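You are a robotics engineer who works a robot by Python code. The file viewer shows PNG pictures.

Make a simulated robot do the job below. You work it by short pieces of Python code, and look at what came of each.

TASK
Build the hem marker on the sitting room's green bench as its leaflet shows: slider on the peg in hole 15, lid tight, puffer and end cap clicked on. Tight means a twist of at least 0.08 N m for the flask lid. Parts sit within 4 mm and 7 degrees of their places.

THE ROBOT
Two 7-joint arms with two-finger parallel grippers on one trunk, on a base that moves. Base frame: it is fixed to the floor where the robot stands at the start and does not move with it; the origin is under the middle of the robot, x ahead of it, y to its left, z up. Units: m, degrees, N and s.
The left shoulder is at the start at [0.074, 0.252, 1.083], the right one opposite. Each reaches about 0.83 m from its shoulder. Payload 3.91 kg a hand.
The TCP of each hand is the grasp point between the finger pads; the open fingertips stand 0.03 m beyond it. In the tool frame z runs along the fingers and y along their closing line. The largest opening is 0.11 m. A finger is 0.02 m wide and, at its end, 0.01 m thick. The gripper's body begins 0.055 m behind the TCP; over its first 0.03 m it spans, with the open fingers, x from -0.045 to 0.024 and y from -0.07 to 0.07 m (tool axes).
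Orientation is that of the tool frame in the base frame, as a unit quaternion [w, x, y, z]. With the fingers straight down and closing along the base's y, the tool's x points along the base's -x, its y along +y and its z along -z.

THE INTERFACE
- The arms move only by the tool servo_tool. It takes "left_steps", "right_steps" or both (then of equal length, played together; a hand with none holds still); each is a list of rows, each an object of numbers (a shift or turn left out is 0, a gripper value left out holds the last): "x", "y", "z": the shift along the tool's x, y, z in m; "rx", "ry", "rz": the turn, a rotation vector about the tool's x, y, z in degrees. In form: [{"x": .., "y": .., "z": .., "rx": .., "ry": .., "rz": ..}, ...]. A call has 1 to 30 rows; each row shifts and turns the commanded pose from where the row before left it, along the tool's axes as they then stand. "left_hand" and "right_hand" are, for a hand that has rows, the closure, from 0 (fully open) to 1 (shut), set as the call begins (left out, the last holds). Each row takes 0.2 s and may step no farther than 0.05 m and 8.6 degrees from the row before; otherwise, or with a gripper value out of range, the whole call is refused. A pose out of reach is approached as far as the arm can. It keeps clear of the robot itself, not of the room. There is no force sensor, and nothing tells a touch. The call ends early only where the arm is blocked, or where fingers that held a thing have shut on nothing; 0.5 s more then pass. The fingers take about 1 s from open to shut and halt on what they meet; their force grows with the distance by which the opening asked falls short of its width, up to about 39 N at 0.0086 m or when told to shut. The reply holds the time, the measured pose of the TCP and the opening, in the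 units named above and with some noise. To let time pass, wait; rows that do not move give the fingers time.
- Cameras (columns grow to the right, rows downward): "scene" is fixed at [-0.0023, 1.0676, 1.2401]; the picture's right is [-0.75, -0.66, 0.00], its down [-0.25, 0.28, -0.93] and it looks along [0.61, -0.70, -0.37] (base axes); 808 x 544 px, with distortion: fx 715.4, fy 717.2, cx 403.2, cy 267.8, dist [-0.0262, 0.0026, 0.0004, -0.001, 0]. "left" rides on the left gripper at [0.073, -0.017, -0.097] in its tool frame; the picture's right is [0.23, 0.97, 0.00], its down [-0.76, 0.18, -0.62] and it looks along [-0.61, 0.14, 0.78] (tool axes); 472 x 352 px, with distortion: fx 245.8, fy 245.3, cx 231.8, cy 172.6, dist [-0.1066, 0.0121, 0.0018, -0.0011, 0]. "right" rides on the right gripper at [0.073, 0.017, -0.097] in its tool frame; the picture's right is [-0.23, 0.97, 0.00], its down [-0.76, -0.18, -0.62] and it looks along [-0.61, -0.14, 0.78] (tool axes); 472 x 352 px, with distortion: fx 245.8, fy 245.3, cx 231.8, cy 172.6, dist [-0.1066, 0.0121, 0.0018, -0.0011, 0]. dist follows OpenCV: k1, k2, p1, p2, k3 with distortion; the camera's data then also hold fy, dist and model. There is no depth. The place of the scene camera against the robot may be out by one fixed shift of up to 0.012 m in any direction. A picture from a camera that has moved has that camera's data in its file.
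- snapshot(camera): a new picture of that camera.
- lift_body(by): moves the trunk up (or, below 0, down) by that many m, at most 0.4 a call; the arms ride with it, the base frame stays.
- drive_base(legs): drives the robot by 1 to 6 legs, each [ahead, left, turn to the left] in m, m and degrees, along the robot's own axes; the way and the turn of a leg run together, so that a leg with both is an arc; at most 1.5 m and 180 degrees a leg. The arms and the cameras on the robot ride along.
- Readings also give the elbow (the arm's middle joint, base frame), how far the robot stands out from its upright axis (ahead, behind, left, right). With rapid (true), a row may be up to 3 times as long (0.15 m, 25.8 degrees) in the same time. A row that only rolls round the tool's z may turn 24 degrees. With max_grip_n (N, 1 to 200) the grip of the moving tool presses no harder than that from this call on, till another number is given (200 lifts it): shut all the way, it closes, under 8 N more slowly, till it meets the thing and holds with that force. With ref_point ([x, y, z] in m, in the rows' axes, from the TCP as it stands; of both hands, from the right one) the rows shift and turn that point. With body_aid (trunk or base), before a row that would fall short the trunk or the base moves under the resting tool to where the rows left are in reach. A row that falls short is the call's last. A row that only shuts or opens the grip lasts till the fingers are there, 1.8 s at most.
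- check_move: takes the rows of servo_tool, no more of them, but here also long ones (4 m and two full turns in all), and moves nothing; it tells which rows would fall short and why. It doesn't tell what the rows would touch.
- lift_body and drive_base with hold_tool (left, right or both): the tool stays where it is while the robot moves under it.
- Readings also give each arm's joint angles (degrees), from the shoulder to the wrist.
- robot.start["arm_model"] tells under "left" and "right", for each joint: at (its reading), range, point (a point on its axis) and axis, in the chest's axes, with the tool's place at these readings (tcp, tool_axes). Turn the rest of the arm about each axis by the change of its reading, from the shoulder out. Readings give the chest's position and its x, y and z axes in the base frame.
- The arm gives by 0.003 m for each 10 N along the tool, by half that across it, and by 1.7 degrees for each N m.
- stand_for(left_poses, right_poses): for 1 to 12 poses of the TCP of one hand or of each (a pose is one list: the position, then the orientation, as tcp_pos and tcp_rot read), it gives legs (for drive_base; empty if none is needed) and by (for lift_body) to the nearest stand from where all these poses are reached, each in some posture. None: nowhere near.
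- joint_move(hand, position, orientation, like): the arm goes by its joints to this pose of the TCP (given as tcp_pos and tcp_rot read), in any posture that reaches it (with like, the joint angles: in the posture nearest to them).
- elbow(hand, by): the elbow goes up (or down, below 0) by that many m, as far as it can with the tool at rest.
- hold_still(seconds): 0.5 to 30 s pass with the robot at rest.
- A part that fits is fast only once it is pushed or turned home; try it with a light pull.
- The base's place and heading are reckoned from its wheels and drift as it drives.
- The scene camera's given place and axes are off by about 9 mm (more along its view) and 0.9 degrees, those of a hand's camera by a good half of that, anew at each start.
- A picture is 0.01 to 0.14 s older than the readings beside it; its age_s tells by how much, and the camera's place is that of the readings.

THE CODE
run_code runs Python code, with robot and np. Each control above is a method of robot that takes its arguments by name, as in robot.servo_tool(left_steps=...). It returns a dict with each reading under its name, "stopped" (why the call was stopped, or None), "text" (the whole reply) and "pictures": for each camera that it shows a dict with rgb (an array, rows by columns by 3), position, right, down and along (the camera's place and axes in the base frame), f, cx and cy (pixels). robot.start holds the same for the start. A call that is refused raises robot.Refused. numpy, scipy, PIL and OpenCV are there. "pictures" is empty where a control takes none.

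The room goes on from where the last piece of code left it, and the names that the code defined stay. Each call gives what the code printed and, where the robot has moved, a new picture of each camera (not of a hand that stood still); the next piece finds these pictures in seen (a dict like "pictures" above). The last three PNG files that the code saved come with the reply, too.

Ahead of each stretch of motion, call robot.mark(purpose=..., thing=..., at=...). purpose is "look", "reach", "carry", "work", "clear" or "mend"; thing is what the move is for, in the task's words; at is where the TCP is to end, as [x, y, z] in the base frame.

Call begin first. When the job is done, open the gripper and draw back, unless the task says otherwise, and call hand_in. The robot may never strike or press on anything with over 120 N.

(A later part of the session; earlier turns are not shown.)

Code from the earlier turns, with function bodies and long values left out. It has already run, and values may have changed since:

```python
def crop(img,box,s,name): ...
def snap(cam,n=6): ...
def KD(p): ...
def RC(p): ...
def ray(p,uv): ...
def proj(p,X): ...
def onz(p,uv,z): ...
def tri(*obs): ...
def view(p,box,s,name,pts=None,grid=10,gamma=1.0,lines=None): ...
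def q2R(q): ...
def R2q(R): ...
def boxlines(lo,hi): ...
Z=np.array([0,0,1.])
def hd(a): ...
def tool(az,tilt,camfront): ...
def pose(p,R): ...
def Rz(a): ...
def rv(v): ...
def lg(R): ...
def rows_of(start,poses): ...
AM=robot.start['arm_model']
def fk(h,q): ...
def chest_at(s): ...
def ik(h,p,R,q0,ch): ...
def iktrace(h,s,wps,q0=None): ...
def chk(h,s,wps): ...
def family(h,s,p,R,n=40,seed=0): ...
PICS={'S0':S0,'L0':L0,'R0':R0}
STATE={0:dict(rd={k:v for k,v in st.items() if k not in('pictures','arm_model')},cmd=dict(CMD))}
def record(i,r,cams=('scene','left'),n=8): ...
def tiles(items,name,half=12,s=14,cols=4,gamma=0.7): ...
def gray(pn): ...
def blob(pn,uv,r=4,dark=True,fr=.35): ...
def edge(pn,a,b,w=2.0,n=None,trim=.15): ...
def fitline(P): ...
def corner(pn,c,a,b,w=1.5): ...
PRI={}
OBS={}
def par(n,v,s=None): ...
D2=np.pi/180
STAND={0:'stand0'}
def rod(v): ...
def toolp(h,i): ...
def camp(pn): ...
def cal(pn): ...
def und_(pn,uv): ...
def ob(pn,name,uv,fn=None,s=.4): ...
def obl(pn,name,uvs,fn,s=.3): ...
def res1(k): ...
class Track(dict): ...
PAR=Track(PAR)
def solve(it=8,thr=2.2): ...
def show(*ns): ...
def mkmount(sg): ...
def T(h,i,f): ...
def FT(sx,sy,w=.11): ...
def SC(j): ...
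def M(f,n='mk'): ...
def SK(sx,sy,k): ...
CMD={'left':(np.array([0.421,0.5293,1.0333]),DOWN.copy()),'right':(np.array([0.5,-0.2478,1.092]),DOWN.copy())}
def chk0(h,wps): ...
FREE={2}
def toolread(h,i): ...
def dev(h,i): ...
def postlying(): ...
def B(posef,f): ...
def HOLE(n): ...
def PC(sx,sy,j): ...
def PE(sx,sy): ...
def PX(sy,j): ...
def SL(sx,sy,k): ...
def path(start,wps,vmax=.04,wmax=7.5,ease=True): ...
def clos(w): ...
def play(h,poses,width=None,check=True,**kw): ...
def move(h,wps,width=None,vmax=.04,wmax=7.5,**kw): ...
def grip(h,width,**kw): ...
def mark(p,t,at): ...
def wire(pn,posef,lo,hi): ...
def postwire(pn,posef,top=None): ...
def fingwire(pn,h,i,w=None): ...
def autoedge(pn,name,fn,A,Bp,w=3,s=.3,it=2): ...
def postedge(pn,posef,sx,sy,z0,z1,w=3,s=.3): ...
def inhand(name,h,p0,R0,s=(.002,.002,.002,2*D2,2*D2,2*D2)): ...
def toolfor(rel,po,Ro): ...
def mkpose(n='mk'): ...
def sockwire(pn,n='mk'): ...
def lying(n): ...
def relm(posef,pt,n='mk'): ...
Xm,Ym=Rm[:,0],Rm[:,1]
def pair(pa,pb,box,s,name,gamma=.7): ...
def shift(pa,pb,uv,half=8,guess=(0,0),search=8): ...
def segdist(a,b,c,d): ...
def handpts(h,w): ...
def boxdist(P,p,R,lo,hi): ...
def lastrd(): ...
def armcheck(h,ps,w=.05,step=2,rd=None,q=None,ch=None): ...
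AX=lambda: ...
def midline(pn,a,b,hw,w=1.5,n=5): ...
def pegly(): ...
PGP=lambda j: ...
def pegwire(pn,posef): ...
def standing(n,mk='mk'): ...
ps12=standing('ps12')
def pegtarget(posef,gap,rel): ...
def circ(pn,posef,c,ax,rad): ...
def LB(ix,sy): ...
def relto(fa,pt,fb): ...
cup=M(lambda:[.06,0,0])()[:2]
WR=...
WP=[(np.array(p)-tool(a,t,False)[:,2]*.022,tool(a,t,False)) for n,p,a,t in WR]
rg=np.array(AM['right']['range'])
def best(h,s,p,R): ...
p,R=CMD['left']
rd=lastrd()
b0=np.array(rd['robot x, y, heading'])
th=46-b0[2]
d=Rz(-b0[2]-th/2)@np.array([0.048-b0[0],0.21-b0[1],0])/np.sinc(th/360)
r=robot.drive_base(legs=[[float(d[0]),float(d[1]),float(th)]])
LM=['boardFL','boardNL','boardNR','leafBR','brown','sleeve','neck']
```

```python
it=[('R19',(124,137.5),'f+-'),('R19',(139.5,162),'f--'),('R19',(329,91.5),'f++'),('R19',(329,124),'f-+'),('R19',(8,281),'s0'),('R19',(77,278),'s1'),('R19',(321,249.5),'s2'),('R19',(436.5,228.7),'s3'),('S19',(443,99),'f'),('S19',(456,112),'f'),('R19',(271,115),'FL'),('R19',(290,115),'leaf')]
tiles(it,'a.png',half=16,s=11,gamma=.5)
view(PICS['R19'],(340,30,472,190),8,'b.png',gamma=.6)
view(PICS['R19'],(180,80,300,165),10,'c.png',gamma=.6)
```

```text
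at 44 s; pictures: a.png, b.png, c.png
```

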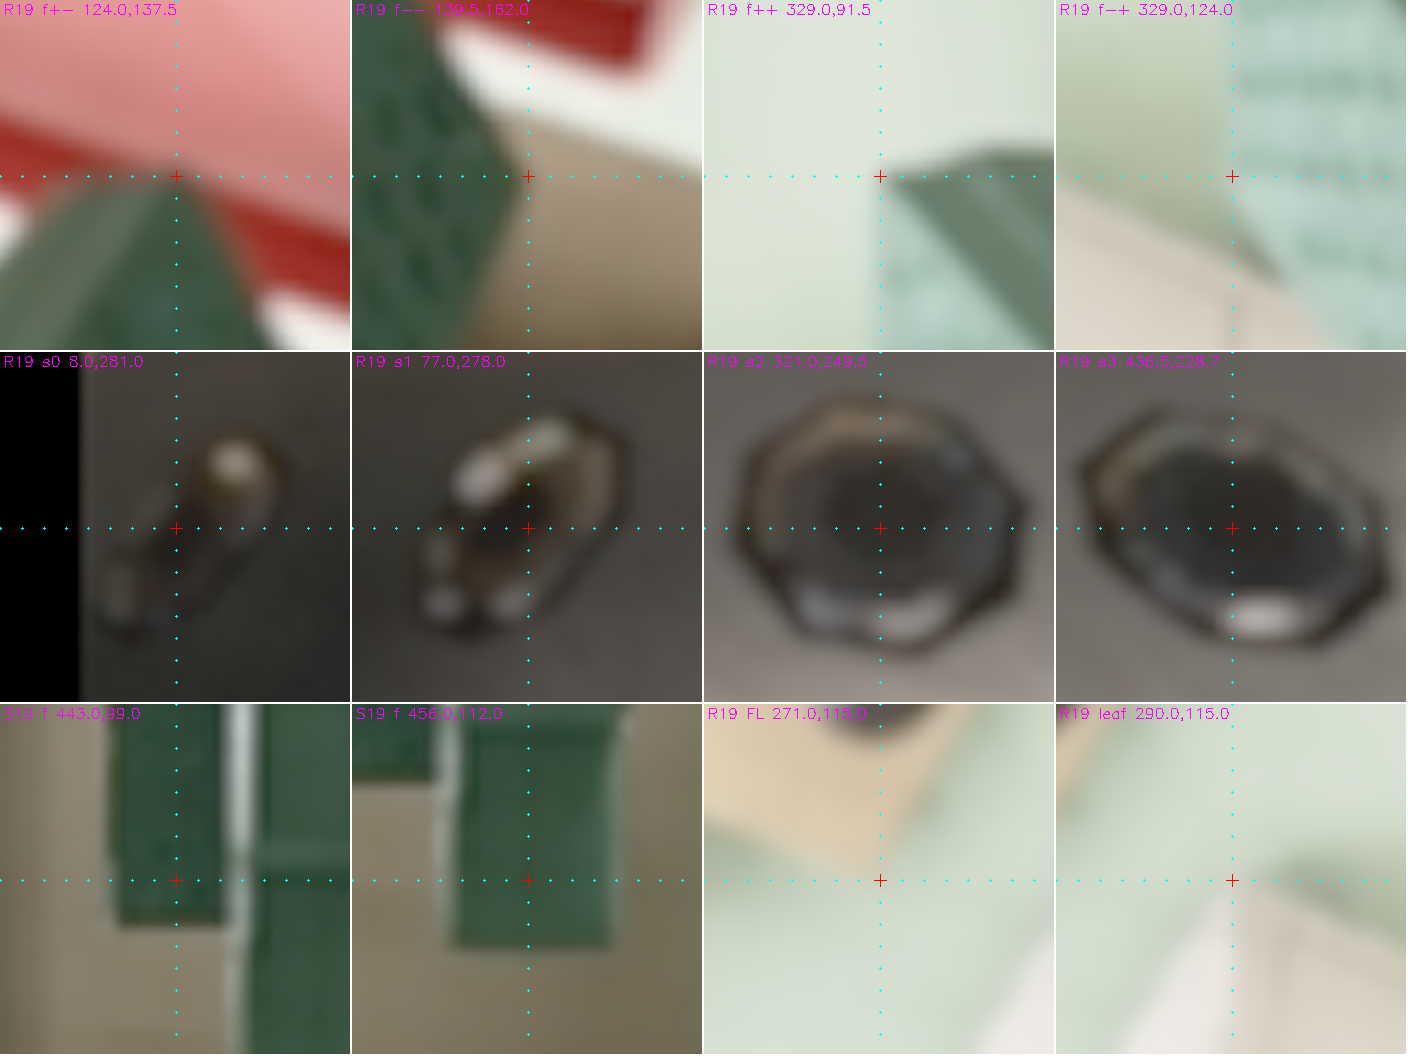

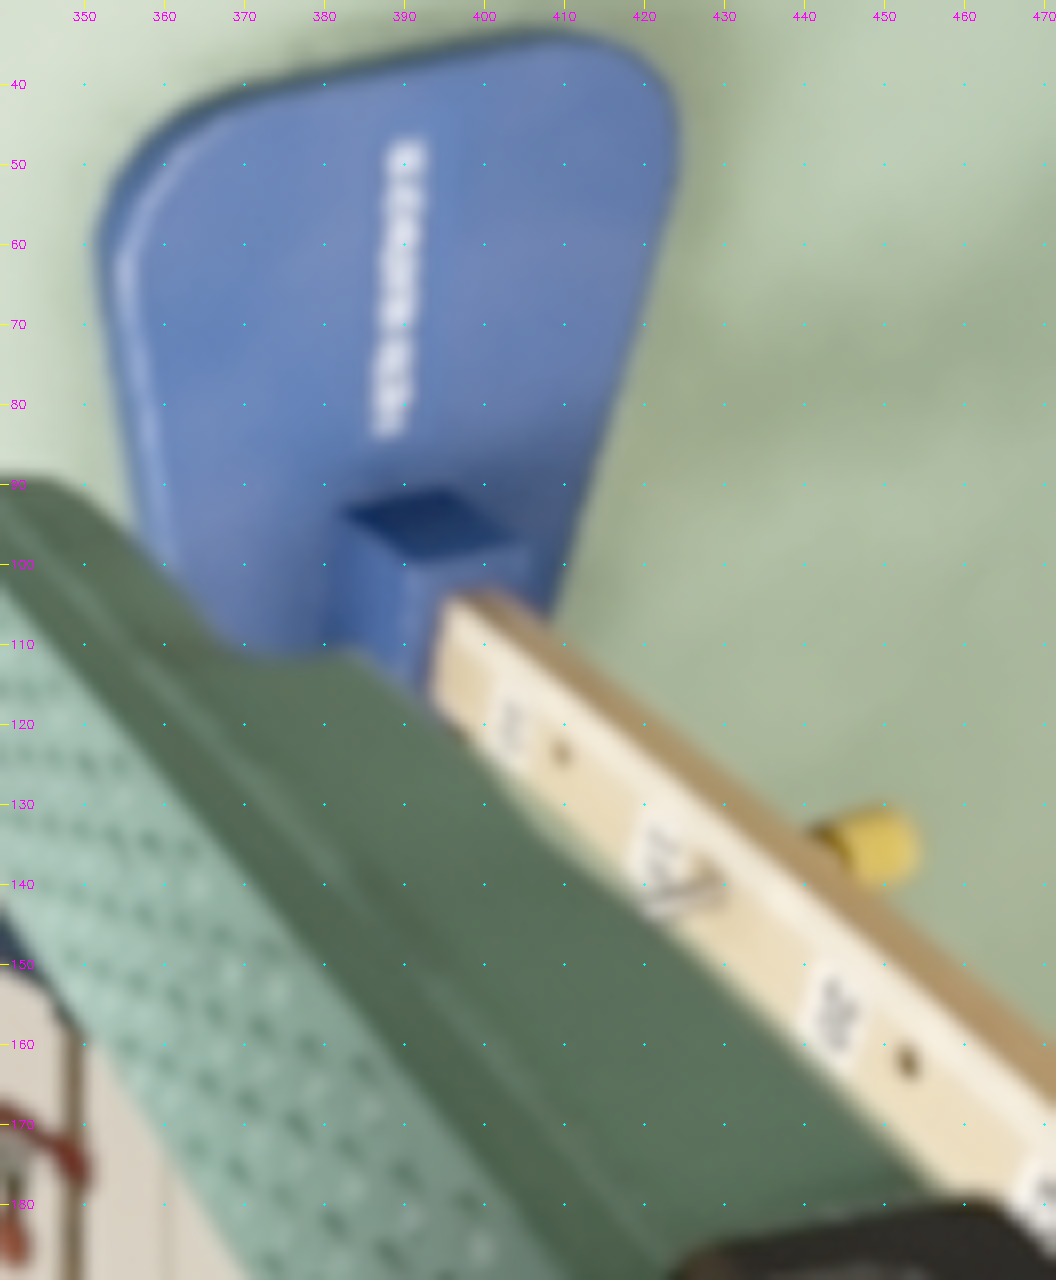

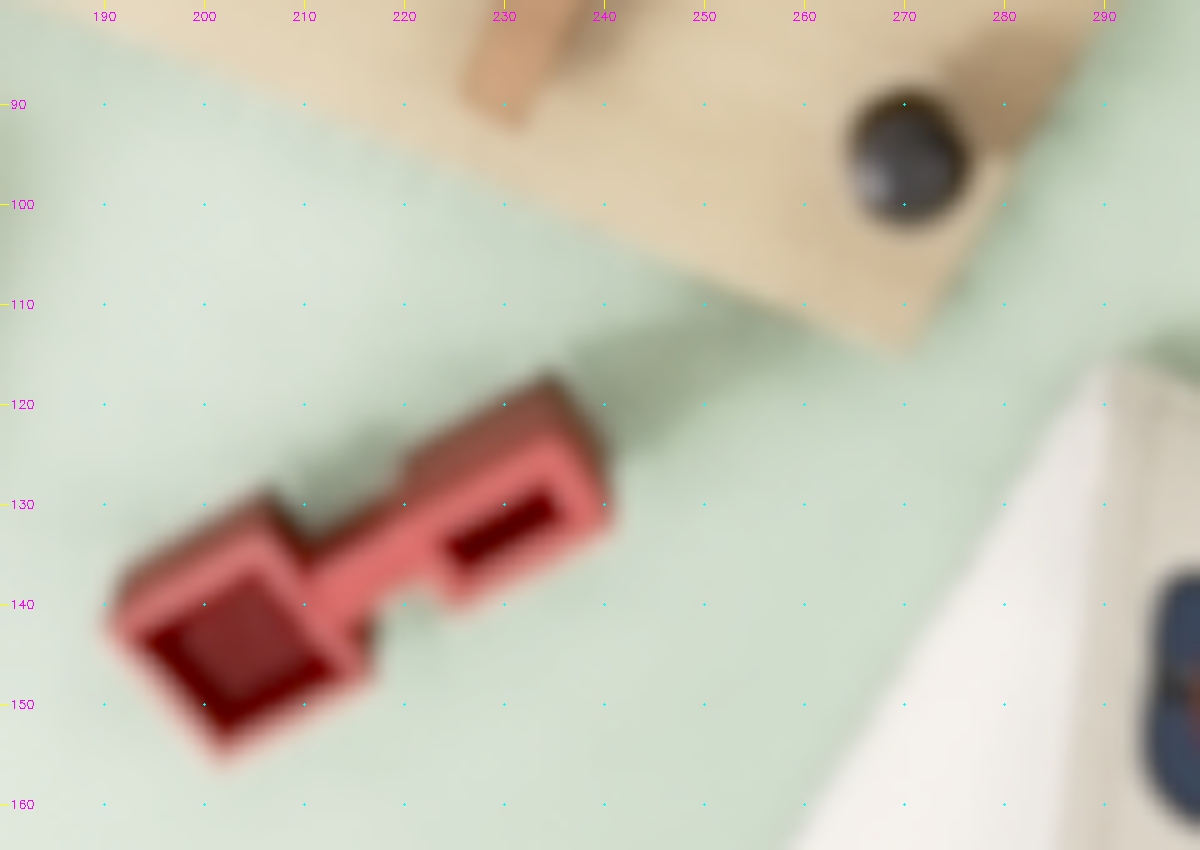

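```python
for nm,uv,f in [('f+-',(124.6,136.2),FT(1,-1)),('f--',(139.7,162),FT(-1,-1)),('f++',(328.3,91.3),FT(1,1)),('f-+',(328.2,124.7),FT(-1,1))]: ob('R19',nm,uv,T('right',19,f),s=.8)
for j,uv in enumerate([(9.2,281.6),(76.2,277.8),(320.8,249.3),(436.9,228.7)]): ob('R19',f's{j}',uv,T('right',19,SC(j)),s=.9)
ob('S19','f--',(437.1,103.3),T('right',19,FT(-1,-1)));ob('S19','fo',(456,118.3),T('right',19,lambda:[0,.064,PAR['fing'][2]]))
ob('R19','boardFL',(270.3,115.3),s=.5);ob('R19','leafBR',(290.8,115),s=.8);ob('R19','sleeve',(229.7,132.5),s=.3)
ob('R19','cupc',(203.3,145),M(SL(0,0,'co'),'sl'),s=.4)
par('tx',[.035,.096,0],.004)
TX=lambda j:(lambda:[PAR['tx'][j],PAR['tx'][2],-PAR['sk'][4]])
for pn,d in {'L15':[(255.2,125.7),(302.5,134.3)],'L18':[(251.7,111.8),(296.8,121.3)],'S0':[(371.3,389.2),(421.3,385.7)],'R19':[(387.7,84.3),(390.3,47.2)]}.items():
    if pn[0]=='L': toolp('left',int(pn[1:]))
    for j,uv in enumerate(d): ob(pn,f'tx{j}',uv,M(TX(j)),s=.4)
for k,uv in {(1,1,'b'):(381.7,93.3),(1,-1,'b'):(395.3,90.3),(1,1,'o'):(390.7,100.2),(1,-1,'o'):(405,97.3)}.items(): ob('R19','sk'+str(k),uv,M(SK(*k)),s=.6)
ps19=standing('ps19')
def HOLEB(n): return lambda:[0,PAR['pd'][1],(n-15)*.01]
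ob('R19','p10',(409.7,123.6),B(ps19,HOLEB(10)));ob('R19','p20',(452.9,162.2),B(ps19,HOLEB(20)))
ob('L18','p20',(262,8.7),B(ps19,HOLE(20)))
for sx,sy in[(-1,1),(1,-1)]:
    postedge('S19',ps19,sx,sy,-.08,-.03,1.5);postedge('S19',ps19,sx,sy,.115,.15,1.5)
sh=shift('S9','S19',(329,101),7,(2,44));print(sh);ob('S19','topf',(328.9+sh[0],102.0+sh[1]),B(ps19,lambda:PAR['topf']),s=.2)
PAR['stand2'][:]=[0,0,.025]
solve(20,thr=3);show('cright','stand2','nright19','ps19','mk','sl','cS','screw')
def w2o(p,R):
    s=PAR['stand2'];Q=rod([0,0,s[2]]);c=np.r_[lastrd()['robot x, y, heading'][:2],0];return Q.T@(np.array(p)-c-[s[0],s[1],0])+c,Q.T@R
def o2w(p,R):
    s=PAR['stand2'];Q=rod([0,0,s[2]]);c=np.r_[lastrd()['robot x, y, heading'][:2],0];return Q@(np.array(p)-c)+c+[s[0],s[1],0],Q@R
def chw(): rd=lastrd();return o2w(rd['chest position'],np.array(rd['chest axes']).T)
AZS=np.degrees(PAR['sl'][3])+180;Rs=tool(AZS,22,False)
GS=M(lambda:[PAR['sd'][5],0,-PAR['sd'][4]+.013],'sl')();Ps=GS-Rs@[0,0,.022];print(AZS,Ps,'low corner',(Ps+Rs@[.0095,0,.03])[2]-(PAR['sl'][2]-PAR['sd'][4]))
pre=np.array([.76,.25,.96]);Rpre=tool(125,12,False);q0=np.array(lastrd()['right_joint angles'])
qg,e=ik('right',Ps,Rs,np.array([110,46,-96,37,119,-88,-120.]),chw());print(qg,e)
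qpre,e=ik('right',pre,Rpre,qg,chw());print(qpre,e);HP=handpts('right',.11);ch=chw()
for t in np.linspace(0,1,9):
    a,b,pts=fk('right',q0+t*(qpre-q0));W=ch[0]+(a+HP@b.T)@ch[1].T; print(np.round(ch[0]+ch[1]@a,3),np.round((ch[1]@b)[:,2],2),np.round(ch[0]+ch[1]@pts[3],2),W[:,1].max().round(3),W[:,2].min().round(3))
```

```text
(2.6, 43.9, 0.951)
chi2 173.7 n 535
cright [-0.0102  0.001   0.0091 -0.0049  0.003   0.0022] +- [0.0003 0.0002 0.0004 0.0017 0.0022 0.0018]
stand2 [0.0007 0.0023 0.0196] +- [0.001  0.0021 0.0033]
nright19 [ 0.      0.      0.0005 -0.0004  0.0002 -0.    ] +- [0.0005 0.0005 0.0004 0.0015 0.0016 0.0017]
ps19 [-0.0001 -0.      0.0027  0.0016 -0.0193] +- [0.0002 0.0002 0.0025 0.0012 0.0142]
mk [0.5315 0.5716 0.8139 3.9782] +- [0.0003 0.0003 0.0004 0.0032]
sl [ 0.7331  0.3669  0.7909 -0.4446] +- [0.0003 0.0004 0.0004 0.0035]
cS [ 0.0021  0.0026 -0.007  -0.0066  0.0063  0.0052] +- [0.0011 0.0008 0.0009 0.0009 0.0009 0.0009]
screw [ 0.0232  0.0457  0.0251 -0.0639] +- [0.0003 0.0003 0.0002 0.0004]
154.5261280877891 [0.7944 0.3377 0.7937] low corner 0.0020237665260145477
[ 111.6878   42.2783  -97.1295   37.458   116.5258  -86.094  -117.045 ] 0.0009845591613816
[130.2833  70.6119 -91.9819  83.1772 103.2716 -92.3685 -65.7142] 0.017489892780579892
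[0.604 0.283 1.093] [ 0.  0. -1.] [ 0.54 -0.02  1.26] 0.343 1.063
[0.656 0.218 1.101] [ 0.02  0.08 -1.  ] [ 0.53 -0.08  1.25] 0.274 1.067
[0.691 0.161 1.086] [ 0.01  0.16 -0.99] [ 0.51 -0.12  1.21] 0.216 1.048
[0.713 0.126 1.053] [-0.03  0.25 -0.97] [ 0.51 -0.14  1.17] 0.178 1.011
[0.727 0.12  1.012] [-0.09  0.31 -0.95] [ 0.52 -0.14  1.13] 0.165 0.967
[0.736 0.141 0.976] [-0.15  0.34 -0.93] [ 0.54 -0.13  1.09] 0.172 0.931
[0.742 0.177 0.953] [-0.19  0.32 -0.93] [ 0.56 -0.1   1.08] 0.203 0.91
[0.749 0.218 0.947] [-0.19  0.26 -0.95] [ 0.58 -0.06  1.08] 0.256 0.909
[0.76 0.25 0.96] [-0.12  0.17 -0.98] [ 0.6  -0.03  1.11] 0.3 0.929
at 44 s; pictures: none, as the robot has not moved
```

```python
pre=np.array([.79,.305,.895]);Rpre=tool(143,14,False)
qpre,e=ik('right',pre,Rpre,qg,chw());print(qpre,e)
ex=[]
for t in np.linspace(0,1,12):
    a,b,pts=fk('right',q0+t*(qpre-q0));W=ch[0]+(a+HP@b.T)@ch[1].T;ex.append((W[:,1].max(),W[:,2].min()))
ex=np.array(ex);print(ex[:,0].max(),ex[:,1].min());assert ex[:,0].max()<.4 and ex[:,1].min()>.84
mark('reach','slider',w2o(Ps,Rs)[0])
po,Ro=w2o(pre,Rpre)
r=robot.joint_move(hand='right',position=[float(v) for v in po],orientation=R2q(Ro),like=[float(v) for v in qpre])
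CMD['right']=(po,Ro);RC_=('scene','right')
record(20,r,RC_);FREE.add(20);dev('right',20)
def slwire(pn,posef):
    d=PAR['sd'];return wire(pn,posef,(-d[0],-d[1],-d[4]),(d[0],d[1],0))+wire(pn,posef,(-d[2],-d[3],0),(d[2],d[3],0))+wire(pn,posef,(d[5]-d[6],-d[6],-d[4]),(d[5]+d[6],d[6],d[8]))+wire(pn,posef,(d[5]-d[7],-d[7],d[8]),(d[5]+d[7],d[7],d[8]))
sl0=lambda:mkpose('sl')
view(PICS['R20'],(140,0,380,200),6,'a.png',lines=slwire('R20',sl0),pts=proj(cal('R20'),[PAR[k] for k in LM]),gamma=.6)
```

```text
[124.7406  56.9781 -97.7924  64.0046 107.8771 -87.0673 -91.2605] 0.012529463399696168
0.3671528059931284 0.8304999800092843
Traceback (most recent call last):
  File "code46", line 7, in <module>
    ex=np.array(ex);print(ex[:,0].max(),ex[:,1].min());assert ex[:,0].max()<.4 and ex[:,1].min()>.84
                                                              ^^^^^^^^^^^^^^^^^^^^^^^^^^^^^^^^^^^^^^
AssertionError
at 44 s; pictures: none, as the robot has not moved
```

```python
pre=np.array([.79,.305,.92]);Rpre=tool(143,12,False)
qpre,e=ik('right',pre,Rpre,qg,chw());print(qpre,e)
ex=[]
for t in np.linspace(0,1,12):
    a,b,pts=fk('right',q0+t*(qpre-q0));W=ch[0]+(a+HP@b.T)@ch[1].T;ex.append((W[:,1].max(),W[:,2].min()))
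ex=np.array(ex);print(ex[:,0].max(),ex[:,1].min());assert ex[:,0].max()<.4 and ex[:,1].min()>.84
mark('reach','slider',w2o(Ps,Rs)[0])
po,Ro=w2o(pre,Rpre)
r=robot.joint_move(hand='right',position=[float(v) for v in po],orientation=R2q(Ro),like=[float(v) for v in qpre])
CMD['right']=(po,Ro);RC_=('scene','right')
record(20,r,RC_);FREE.add(20);dev('right',20)
def slwire(pn,posef):
    d=PAR['sd'];return wire(pn,posef,(-d[0],-d[1],-d[4]),(d[0],d[1],0))+wire(pn,posef,(-d[2],-d[3],0),(d[2],d[3],0))+wire(pn,posef,(d[5]-d[6],-d[6],-d[4]),(d[5]+d[6],d[6],d[8]))+wire(pn,posef,(d[5]-d[7],-d[7],d[8]),(d[5]+d[7],d[7],d[8]))
sl0=lambda:mkpose('sl')
view(PICS['R20'],(140,0,380,200),6,'a.png',lines=slwire('R20',sl0),pts=proj(cal('R20'),[PAR[k] for k in LM]),gamma=.6)
```

```text
[127.6468  57.0234 -97.6129  65.2638 106.1137 -89.6656 -89.3574] 0.012740549541672702
0.3668227767604012 0.8489340743729237
tcp-cmd mm [-0.7  2.  -0.6] deg [ 0.17  0.22 -0.17] | cam [ 0.1 -0.3 -1.8] [ 0.12  0.12 -0.15] | w 0.1099 q [125.7, 57.0, -93.7, 64.8, 104.5, -91.2, -89.2] stopped None
at 49 s; pictures: scene, right, a.png
```

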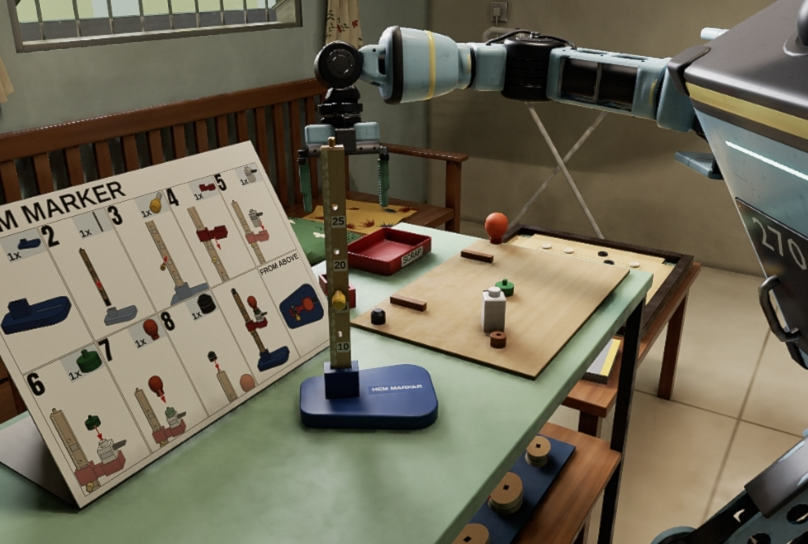

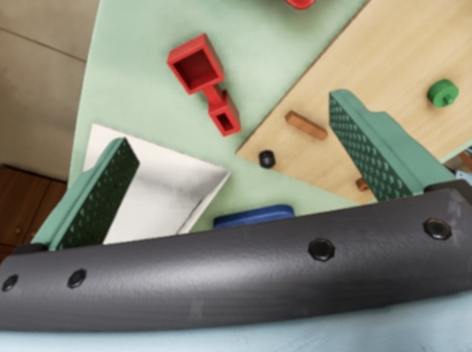

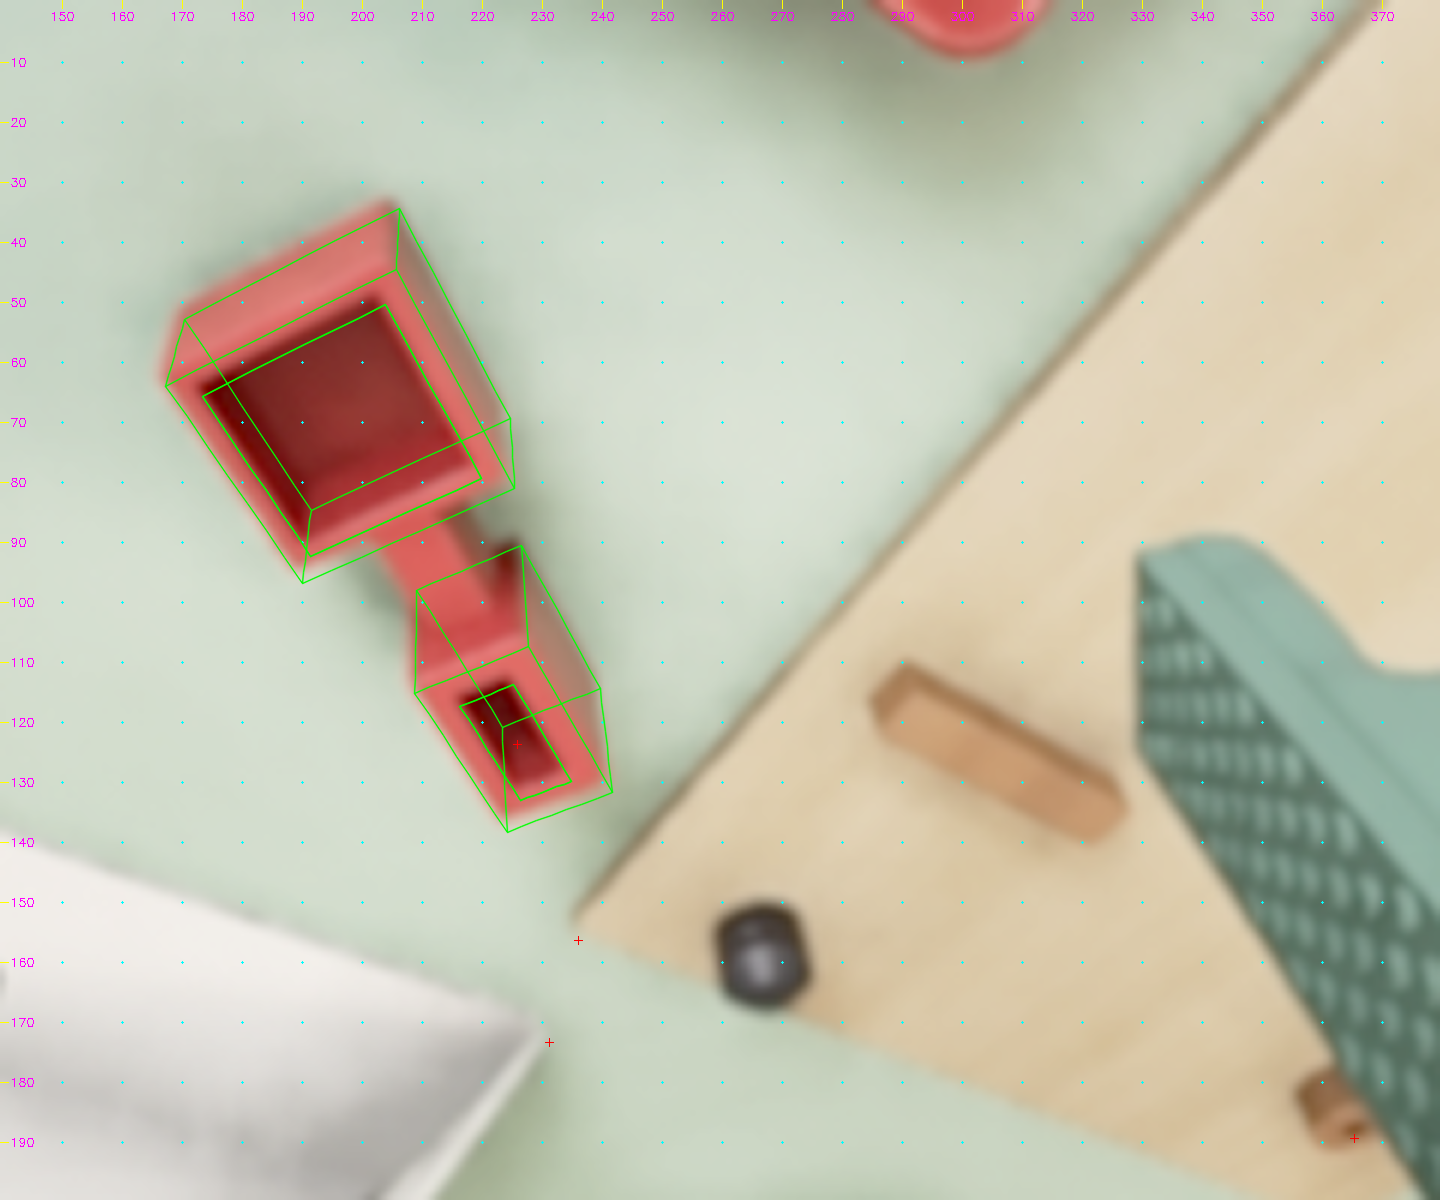

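```python
def loosen(h,i,s=.0008,a=.15):
    toolp(h,i);PRI[f'n{h}{i}'][1][:]=[s]*3+[a*D2]*3
def objedge(pn,posef,fa,fb,name,t0=.12,t1=.88,w=2.5,s=.4):
    f=B(posef,lambda:[fa(),fb()]);A,Bp=f();return autoedge(pn,name,f,A+t0*(Bp-A),A+t1*(Bp-A),w,s)
def sledge(pn,posef,a,b,**k): return objedge(pn,posef,SL(*a),SL(*b),f'sle{a}{b}',**k)
RING=lambda k:[((1,1,k),(1,-1,k)),((1,-1,k),(-1,-1,k)),((-1,-1,k),(-1,1,k)),((-1,1,k),(1,1,k))]
loosen('right',19);loosen('right',20)
ob('R20','sleeve',(224.6,121.9),s=.3);ob('R20','boardFL',(234.8,154.2),s=.5);ob('R20','cupc',(196.3,70.4),M(SL(0,0,'co'),'sl'),s=.6)
solve(thr=3)
E=[sledge('R20',sl0,a,b,w=2) for a,b in RING('ci')]
par('lidtop',[.5593,.1873,.7912])
for pn,uv in [('S0',(504.3,279.3)),('L3',(449.3,159.3)),('L5',(375,21.8)),('L9',(365,101.3))]: ob(pn,'lidtop',uv,s=.6)
solve(thr=3);show('cright','stand2','nright19','nright20','sl','lidtop')
def err(h,i):
    """world offset between estimated and commanded pose"""
    p,R=toolp(h,i);q,Q=o2w(*STATE[i]['cmd'][h]);return p-q,R@Q.T
print(err('right',20)[0])
def wmove(h,wps,width=None,off=np.zeros(3),**k): return move(h,[w2o(np.array(w[0])-off,w[1])+tuple(w[2:]) for w in wps],width,**k)
AZS=np.degrees(PAR['sl'][3])+180;Rs=tool(AZS,22,False)
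GS=M(lambda:[PAR['sd'][5],0,-PAR['sd'][4]+.0135],'sl')();Ps=GS-Rs@[0,0,.022]
r=wmove('right',[(Ps+Z*.04,Rs,.03),(Ps,Rs,.018)],.062,off=err('right',20)[0])
record(21,r,RC_);FREE.add(21);dev('right',21);loosen('right',21)
view(PICS['R21'],(150,85,320,240),7,'a.png',lines=slwire('R21',sl0),gamma=.6)
view(PICS['S21'],(295,230,375,320),11,'b.png',lines=fingwire('S21','right',21),gamma=.6)
tiles([('R20',proj(cal('R20'),PAR['lidtop'])[0],'lid'),('S20',proj(cal('S20'),T('right',20,FT(-1,1))())[0],'f'),('S20',proj(cal('S20'),T('right',20,FT(-1,-1))())[0],'f')],'c.png',cols=3)
```

```text
chi2 175.2 n 541
chi2 179.1 n 557
cright [-0.0101  0.001   0.0092 -0.006   0.0027  0.0022] +- [0.0003 0.0002 0.0004 0.0019 0.002  0.0018]
stand2 [-0.0002  0.0026  0.0196] +- [0.0009 0.0023 0.0034]
nright19 [ 0.0005 -0.      0.0008  0.0004  0.0013  0.0005] +- [0.0007 0.0007 0.0005 0.0019 0.002  0.0023]
nright20 [-0.0005  0.      0.0007 -0.0004 -0.0019 -0.0003] +- [0.0007 0.0007 0.0007 0.0025 0.0024 0.0024]
sl [ 0.7331  0.3669  0.791  -0.4446] +- [0.0003 0.0004 0.0004 0.0032]
lidtop [0.5593 0.187  0.7914] +- [0.0005 0.0004 0.0005]
[-0.0008  0.0006 -0.0001]
tcp-cmd mm [1.3 3.  0.1] deg [ 0.21 -0.12 -0.08] | cam [-0.1  1.9 -2. ] [ 0.15 -0.07 -0.03] | w 0.0617 q [109.9, 41.3, -91.9, 35.0, 112.7, -87.9, -117.8] stopped None
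at 51 s; pictures: scene, right, a.png, b.png, c.png
```

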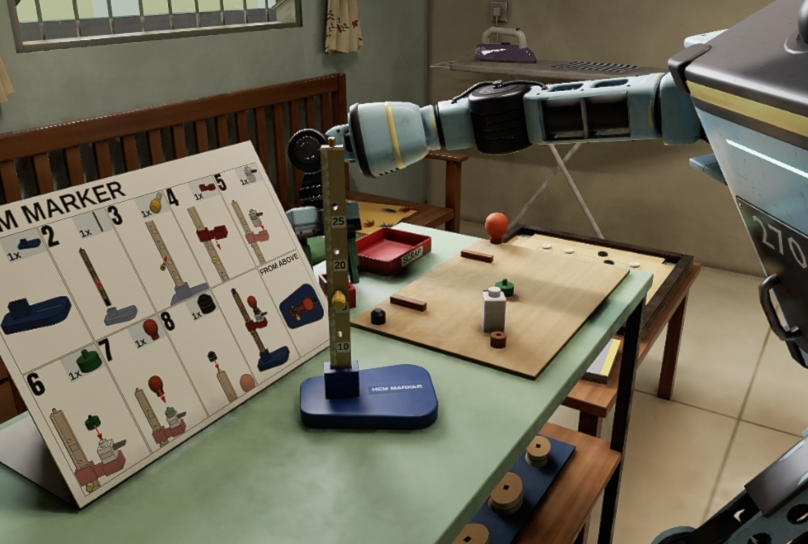

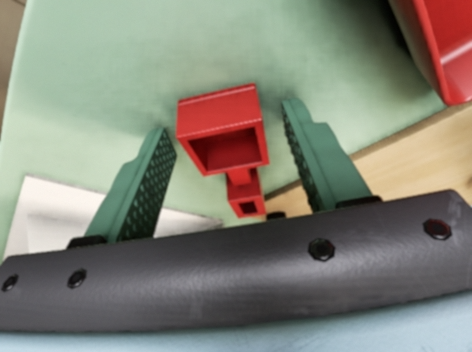

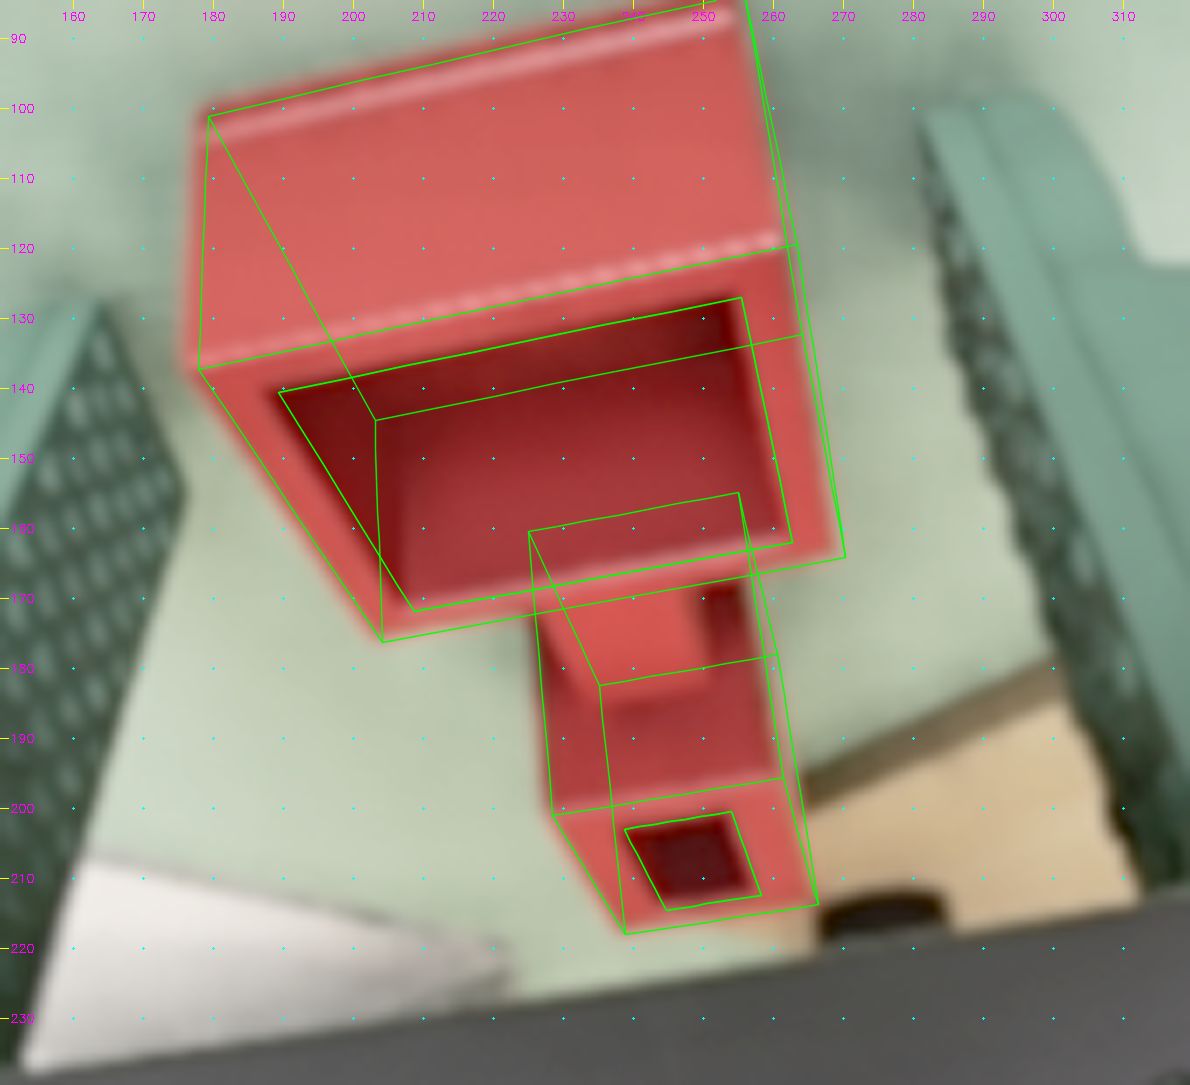

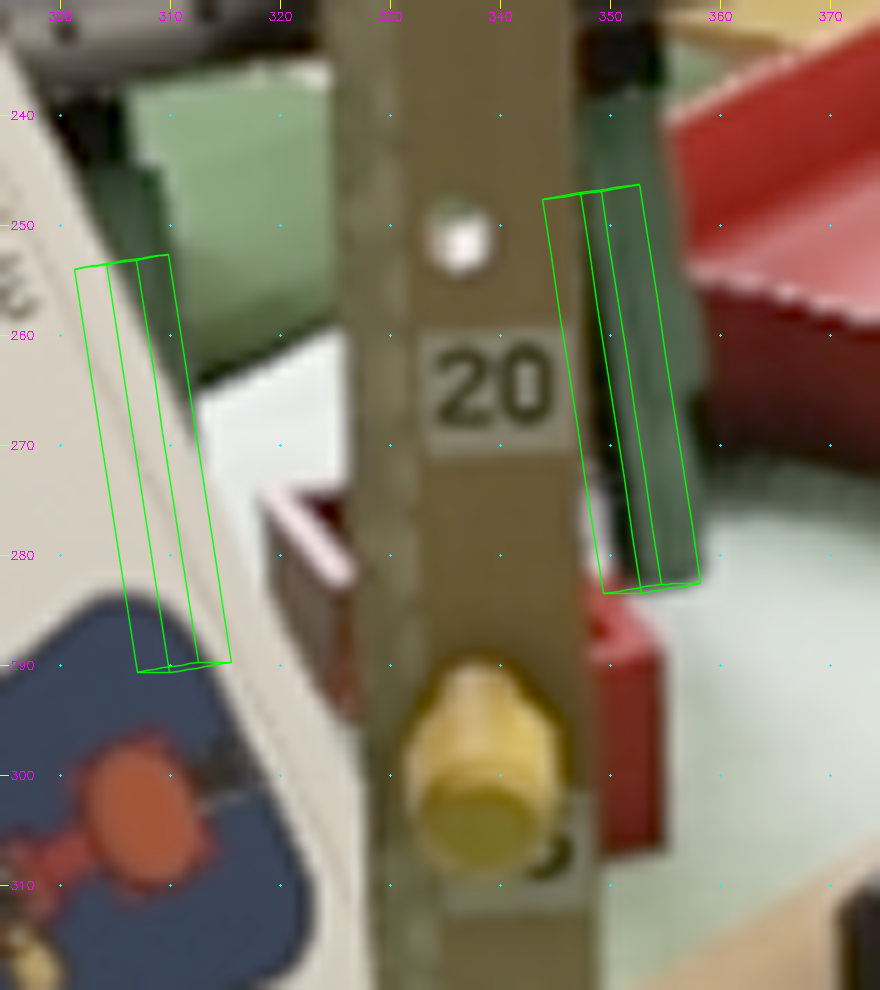

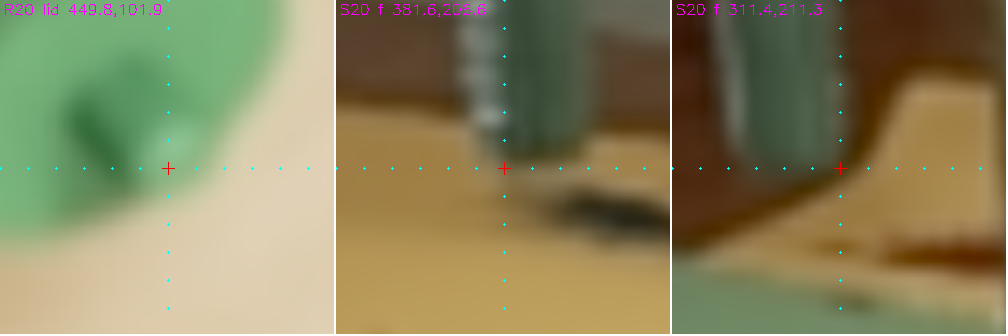

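```python
r=play('right',[CMD['right']]*2,0.0,check=False)
record(22,r,RC_);FREE.add(22);dev('right',22);loosen('right',22)
ob('R21','sleeve',(248,207),s=.4);ob('R20','lidtop',(449.9,101.4),s=.7)
solve(thr=3)
def slobs(pn,posef,sides=True):
    E=[sledge(pn,posef,(1,1,'ci'),(1,-1,'ci'),w=2.5),sledge(pn,posef,(1,-1,'ci'),(-1,-1,'ci')),sledge(pn,posef,(1,1,'ci'),(-1,1,'ci')),sledge(pn,posef,(1,1,'cb'),(1,-1,'cb'))]
    if sides: E+=[sledge(pn,posef,(1,-1,'co'),(-1,-1,'co')),sledge(pn,posef,(1,1,'co'),(-1,1,'co'))]
    E+=[sledge(pn,posef,(-1,-1,'co'),(-1,1,'co'),t0=.06,t1=.25),sledge(pn,posef,(1,-1,'o'),(-1,-1,'o')),sledge(pn,posef,(-1,1,'o'),(-1,-1,'o'))]
    return np.vstack(E)
slobs('R21',sl0);solve(thr=3)
p,R=toolp('right',21);a,b=sl0();p0=R.T@(a-p);print('before',p0,R.T@b);p0[1]=0
slrel,slat=inhand('sh','right',p0,R.T@b,(.0007,.0005,.0007,.4*D2,.2*D2,.4*D2))
sh=shift('R21','R22',(248,207),9);print(sh)
ob('R22','sleeve',(248+sh[0],207+sh[1]),B(slat(22),lambda:[0,0,0]),s=.4);solve(thr=3)
E=slobs('R22',slat(22),False);solve(thr=3);show('sh','sd','nright21','cright');print(slrel())
view(PICS['R22'],(160,75,300,235),7,'a.png',lines=slwire('R22',slat(22)),pts=E,gamma=.6)
```

```text
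tcp-cmd mm [1.3 3.1 0.1] deg [ 0.21 -0.12 -0.08] | cam [ 0.   2.1 -2. ] [ 0.13 -0.08 -0.03] | w 0.0381 q [109.9, 41.3, -91.8, 34.9, 112.7, -87.9, -117.8] stopped None
chi2 179.5 n 561
chi2 238.9 n 579
  big ('R21', "sle(-1, 1, 'o')(-1, -1, 'o')") (np.float64(5.2), np.float64(-0.65))
before [-0.0622  0.001   0.0285] [[ 0.9268 -0.0021 -0.3756]
 [-0.0031 -1.     -0.002 ]
 [-0.3756  0.003  -0.9268]]
(0.6, 0.6, 0.995)
chi2 240.1 n 581
  big ('R21', "sle(-1, 1, 'o')(-1, -1, 'o')") (np.float64(5.2), np.float64(-0.66))
chi2 291.0 n 595
  big ('R21', "sle(-1, 1, 'o')(-1, -1, 'o')") (np.float64(5.1), np.float64(-0.59))
  big ('R22', "sle(1, 1, 'cb')(1, -1, 'cb')") (np.float64(3.0), np.float64(0.18))
  big ('R22', "sle(1, -1, 'o')(-1, -1, 'o')") (np.float64(3.9), np.float64(-0.57))
  big ('R22', "sle(-1, 1, 'o')(-1, -1, 'o')") (np.float64(4.5), np.float64(-0.48))
sh [-0.0006  0.0008  0.0002 -0.0016  0.0004 -0.0086] +- [0.0004 0.0002 0.0004 0.006  0.0028 0.0034]
sd [ 0.0178  0.0112  0.012   0.005   0.0293  0.0596  0.0192  0.0154 -0.0077] +- [0.0002 0.0002 0.0002 0.0003 0.0003 0.0002 0.0001 0.0001 0.0002]
nright21 [-0.0004 -0.0003  0.      0.0001 -0.001   0.0004] +- [0.0005 0.0006 0.0004 0.0025 0.0022 0.0023]
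cright [-0.0101  0.0012  0.0091 -0.0065  0.0012  0.0033] +- [0.0003 0.0002 0.0004 0.0017 0.0017 0.0016]
(array([-0.0627,  0.0008,  0.0287]), array([[ 0.9266, -0.0107, -0.376 ],
       [-0.0117, -0.9999, -0.0003],
       [-0.3759,  0.0047, -0.9266]]))
at 52 s; pictures: scene, right, a.png
```

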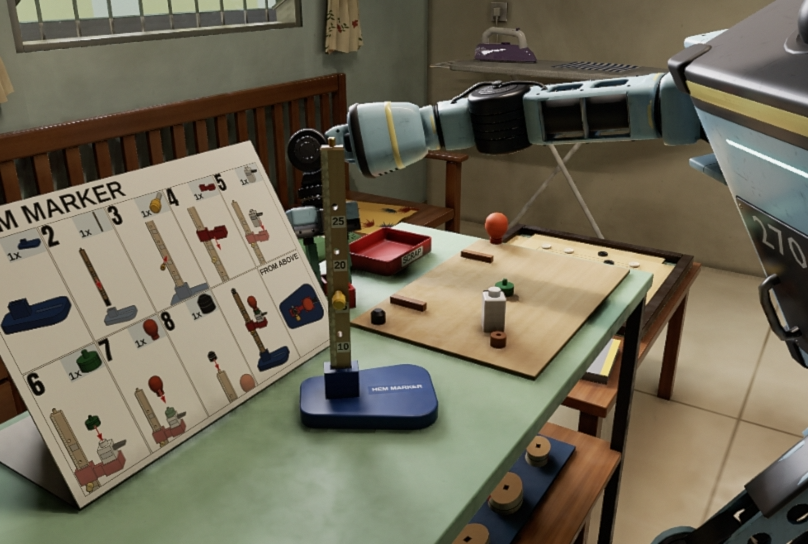

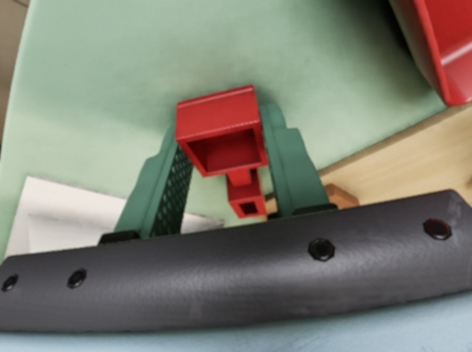

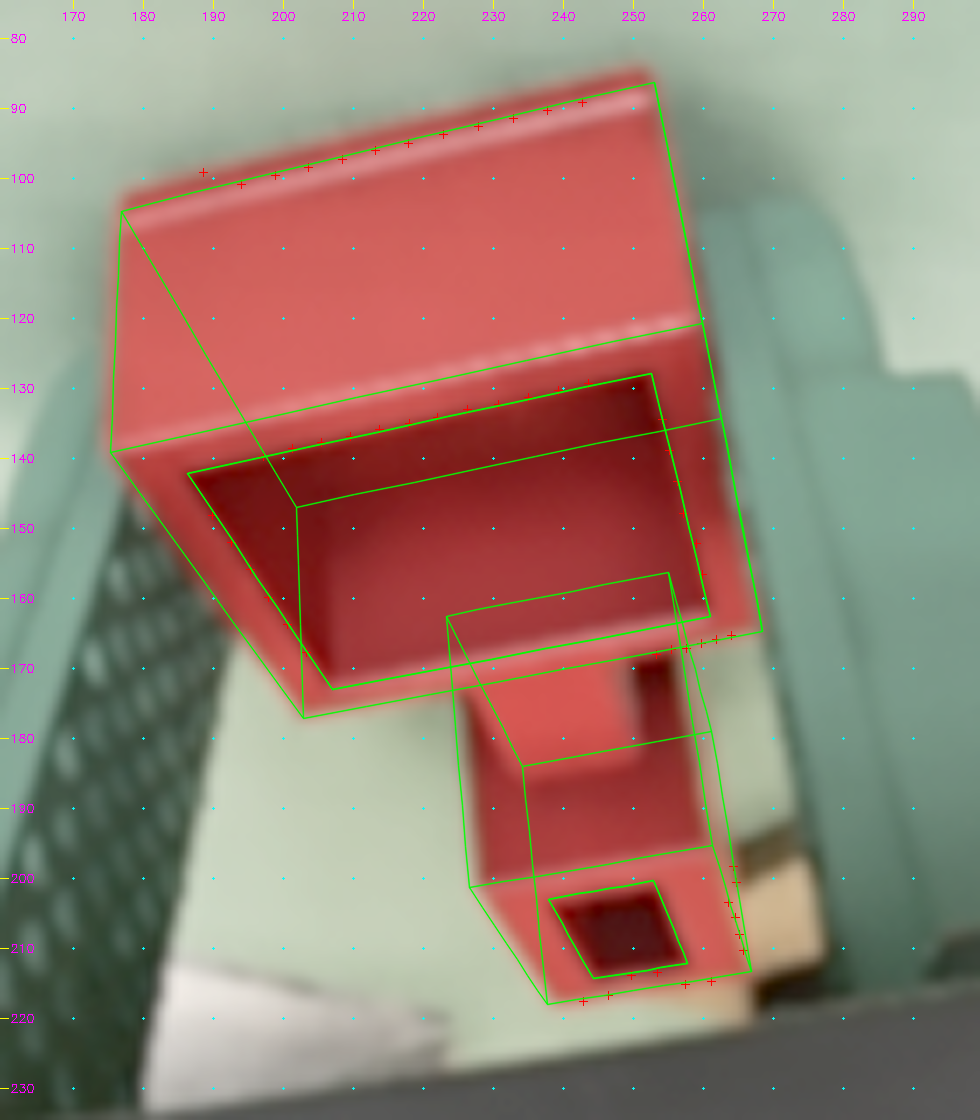

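```python
for k in list(OBS):
    if k[0] in('R21','R22') and k[1].startswith('sle') and ("'cb'" in k[1] or "'o')" in k[1] and "'co'" not in k[1]): del OBS[k]
solve(thr=3);show('sh','sd');print(slrel())
hp,Rp=ps19();pm,Rm=mkpose();TOPZ=.162
Ro=Rm.copy()
top=hp+Rp@[0,0,TOPZ];print('top',top)
tg=toolfor(slrel(),top+Z*(.009+.005+PAR['sd'][4]),Ro)
p,R=o2w(*CMD['right'])
wps=[(p+[-.006,-.003,.06],R,.022),((0.65,0.34,1.04),tool(112,22,False)),((0.51,0.46,1.14),tool(62,22,False)),(tg[0]+Z*.012,tg[1],.03),(tg[0],tg[1],.012)]
ps=path((p,R),wps);armcheck('right',ps+[(tg[0]-Z*d,tg[1]) for d in np.linspace(.02,.172,6)],.039,3,ch=chw());print(len(ps))
print(chk0('right',[w2o(*x) for x in ps+[(tg[0]-Z*.172,tg[1])]]))
```

```text
chi2 191.2 n 583
sh [-0.0002  0.0007 -0.0002 -0.0009  0.001  -0.0061] +- [0.0004 0.0003 0.0005 0.0062 0.003  0.0039]
sd [ 0.0178  0.0106  0.012   0.0051  0.0304  0.0597  0.0192  0.0154 -0.0076] +- [0.0002 0.0002 0.0002 0.0003 0.0004 0.0002 0.0001 0.0001 0.0002]
(array([-0.0623,  0.0007,  0.0283]), array([[ 0.9264, -0.0083, -0.3765],
       [-0.0092, -1.    , -0.0006],
       [-0.3765,  0.004 , -0.9264]]))
top [0.5305 0.5719 1.0715]
0 [0.795 0.336 0.803] [ 111   43  -92   38  112  -88 -116] 0.0 elb [0.61 0.13 1.04] fore-post 0.405 hand-post 0.322 low 0.772
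3 [0.788 0.334 0.86 ] [ 117   48  -92   47  112  -92 -110] 0.0 elb [0.62 0.11 1.06] fore-post 0.411 hand-post 0.316 low 0.829
6 [0.738 0.335 0.945] [125  59 -90  73 113 -90 -79] 0.0 elb [0.61 0.04 1.1 ] fore-post 0.386 hand-post 0.284 low 0.913
9 [0.663 0.339 1.027] [135  67 -88  97 111 -87 -38] 0.0 elb [ 0.6  -0.01  1.12] fore-post 0.361 hand-post 0.237 low 0.996
12 [0.604 0.358 1.081] [143  65 -86 108 109 -87  -5] 0.0 elb [ 0.6  -0.    1.15] fore-post 0.346 hand-post 0.190 low 1.050
15 [0.548 0.409 1.125] [150  53 -87 110 106 -89  28] 0.0 elb [0.6  0.06 1.19] fore-post 0.322 hand-post 0.127 low 1.093
18 [0.505 0.469 1.14 ] [154  38 -90 105 102 -90  55] 0.0 elb [0.58 0.13 1.23] fore-post 0.295 hand-post 0.079 low 1.108
21 [0.485 0.521 1.124] [153  27 -93  98  99 -90  69] 0.0 elb [0.56 0.19 1.25] fore-post 0.262 hand-post 0.046 low 1.093
24 [0.485 0.521 1.068] [149  29 -96 104  94 -85  74] 0.0 elb [0.57 0.19 1.22] fore-post 0.217 hand-post 0.039 low 1.037
27 [0.485 0.521 0.977] [ 141   29 -102  110   84  -78   80] 0.0 elb [0.58 0.2  1.18] fore-post 0.159 hand-post 0.036 low 0.946
28 [0.485 0.521 0.947] [ 139   29 -104  111   81  -76   82] 0.0 elb [0.58 0.2  1.17] fore-post 0.147 hand-post 0.036 low 0.915
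23
every row is in reach
at 52 s; pictures: scene
```

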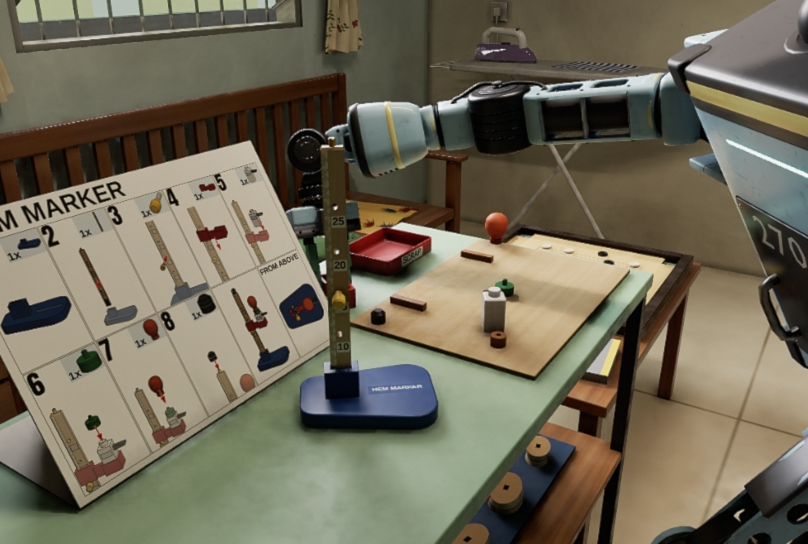

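```python
mark('carry','slider',w2o(tg[0]-Z*.172,tg[1])[0])
r=wmove('right',wps)
record(23,r,RC_);FREE.add(23);dev('right',23);loosen('right',23)
print('inhand',shift('R22','R23',(248,207),8),shift('R22','R23',(192,143),9),'top',shift('S19','S23',(331,146),8))
view(PICS['R23'],(150,0,310,235),5,'a.png',lines=slwire('R23',slat(23))+postwire('R23',ps19),gamma=.6)
view(PICS['S23'],(300,85,430,170),10,'b.png',lines=slwire('S23',slat(23)),gamma=.5)
view(PICS['S23'],(300,85,430,170),10,'c.png',gamma=.5)
```

```text
tcp-cmd mm [-0.5 -0.6 -1.4] deg [0.11 0.22 0.22] | cam [-1.  -0.9 -2.4] [0.2  0.28 0.3 ] | w 0.0381 q [151.9, 27.7, -92.7, 99.4, 98.4, -89.3, 69.7] stopped None
inhand (-0.5, -0.1, 0.978) (8.0, -4.4, 0.919) top (0.0, -0.1, 0.959)
at 56 s; pictures: scene, right, a.png, b.png, c.png
```

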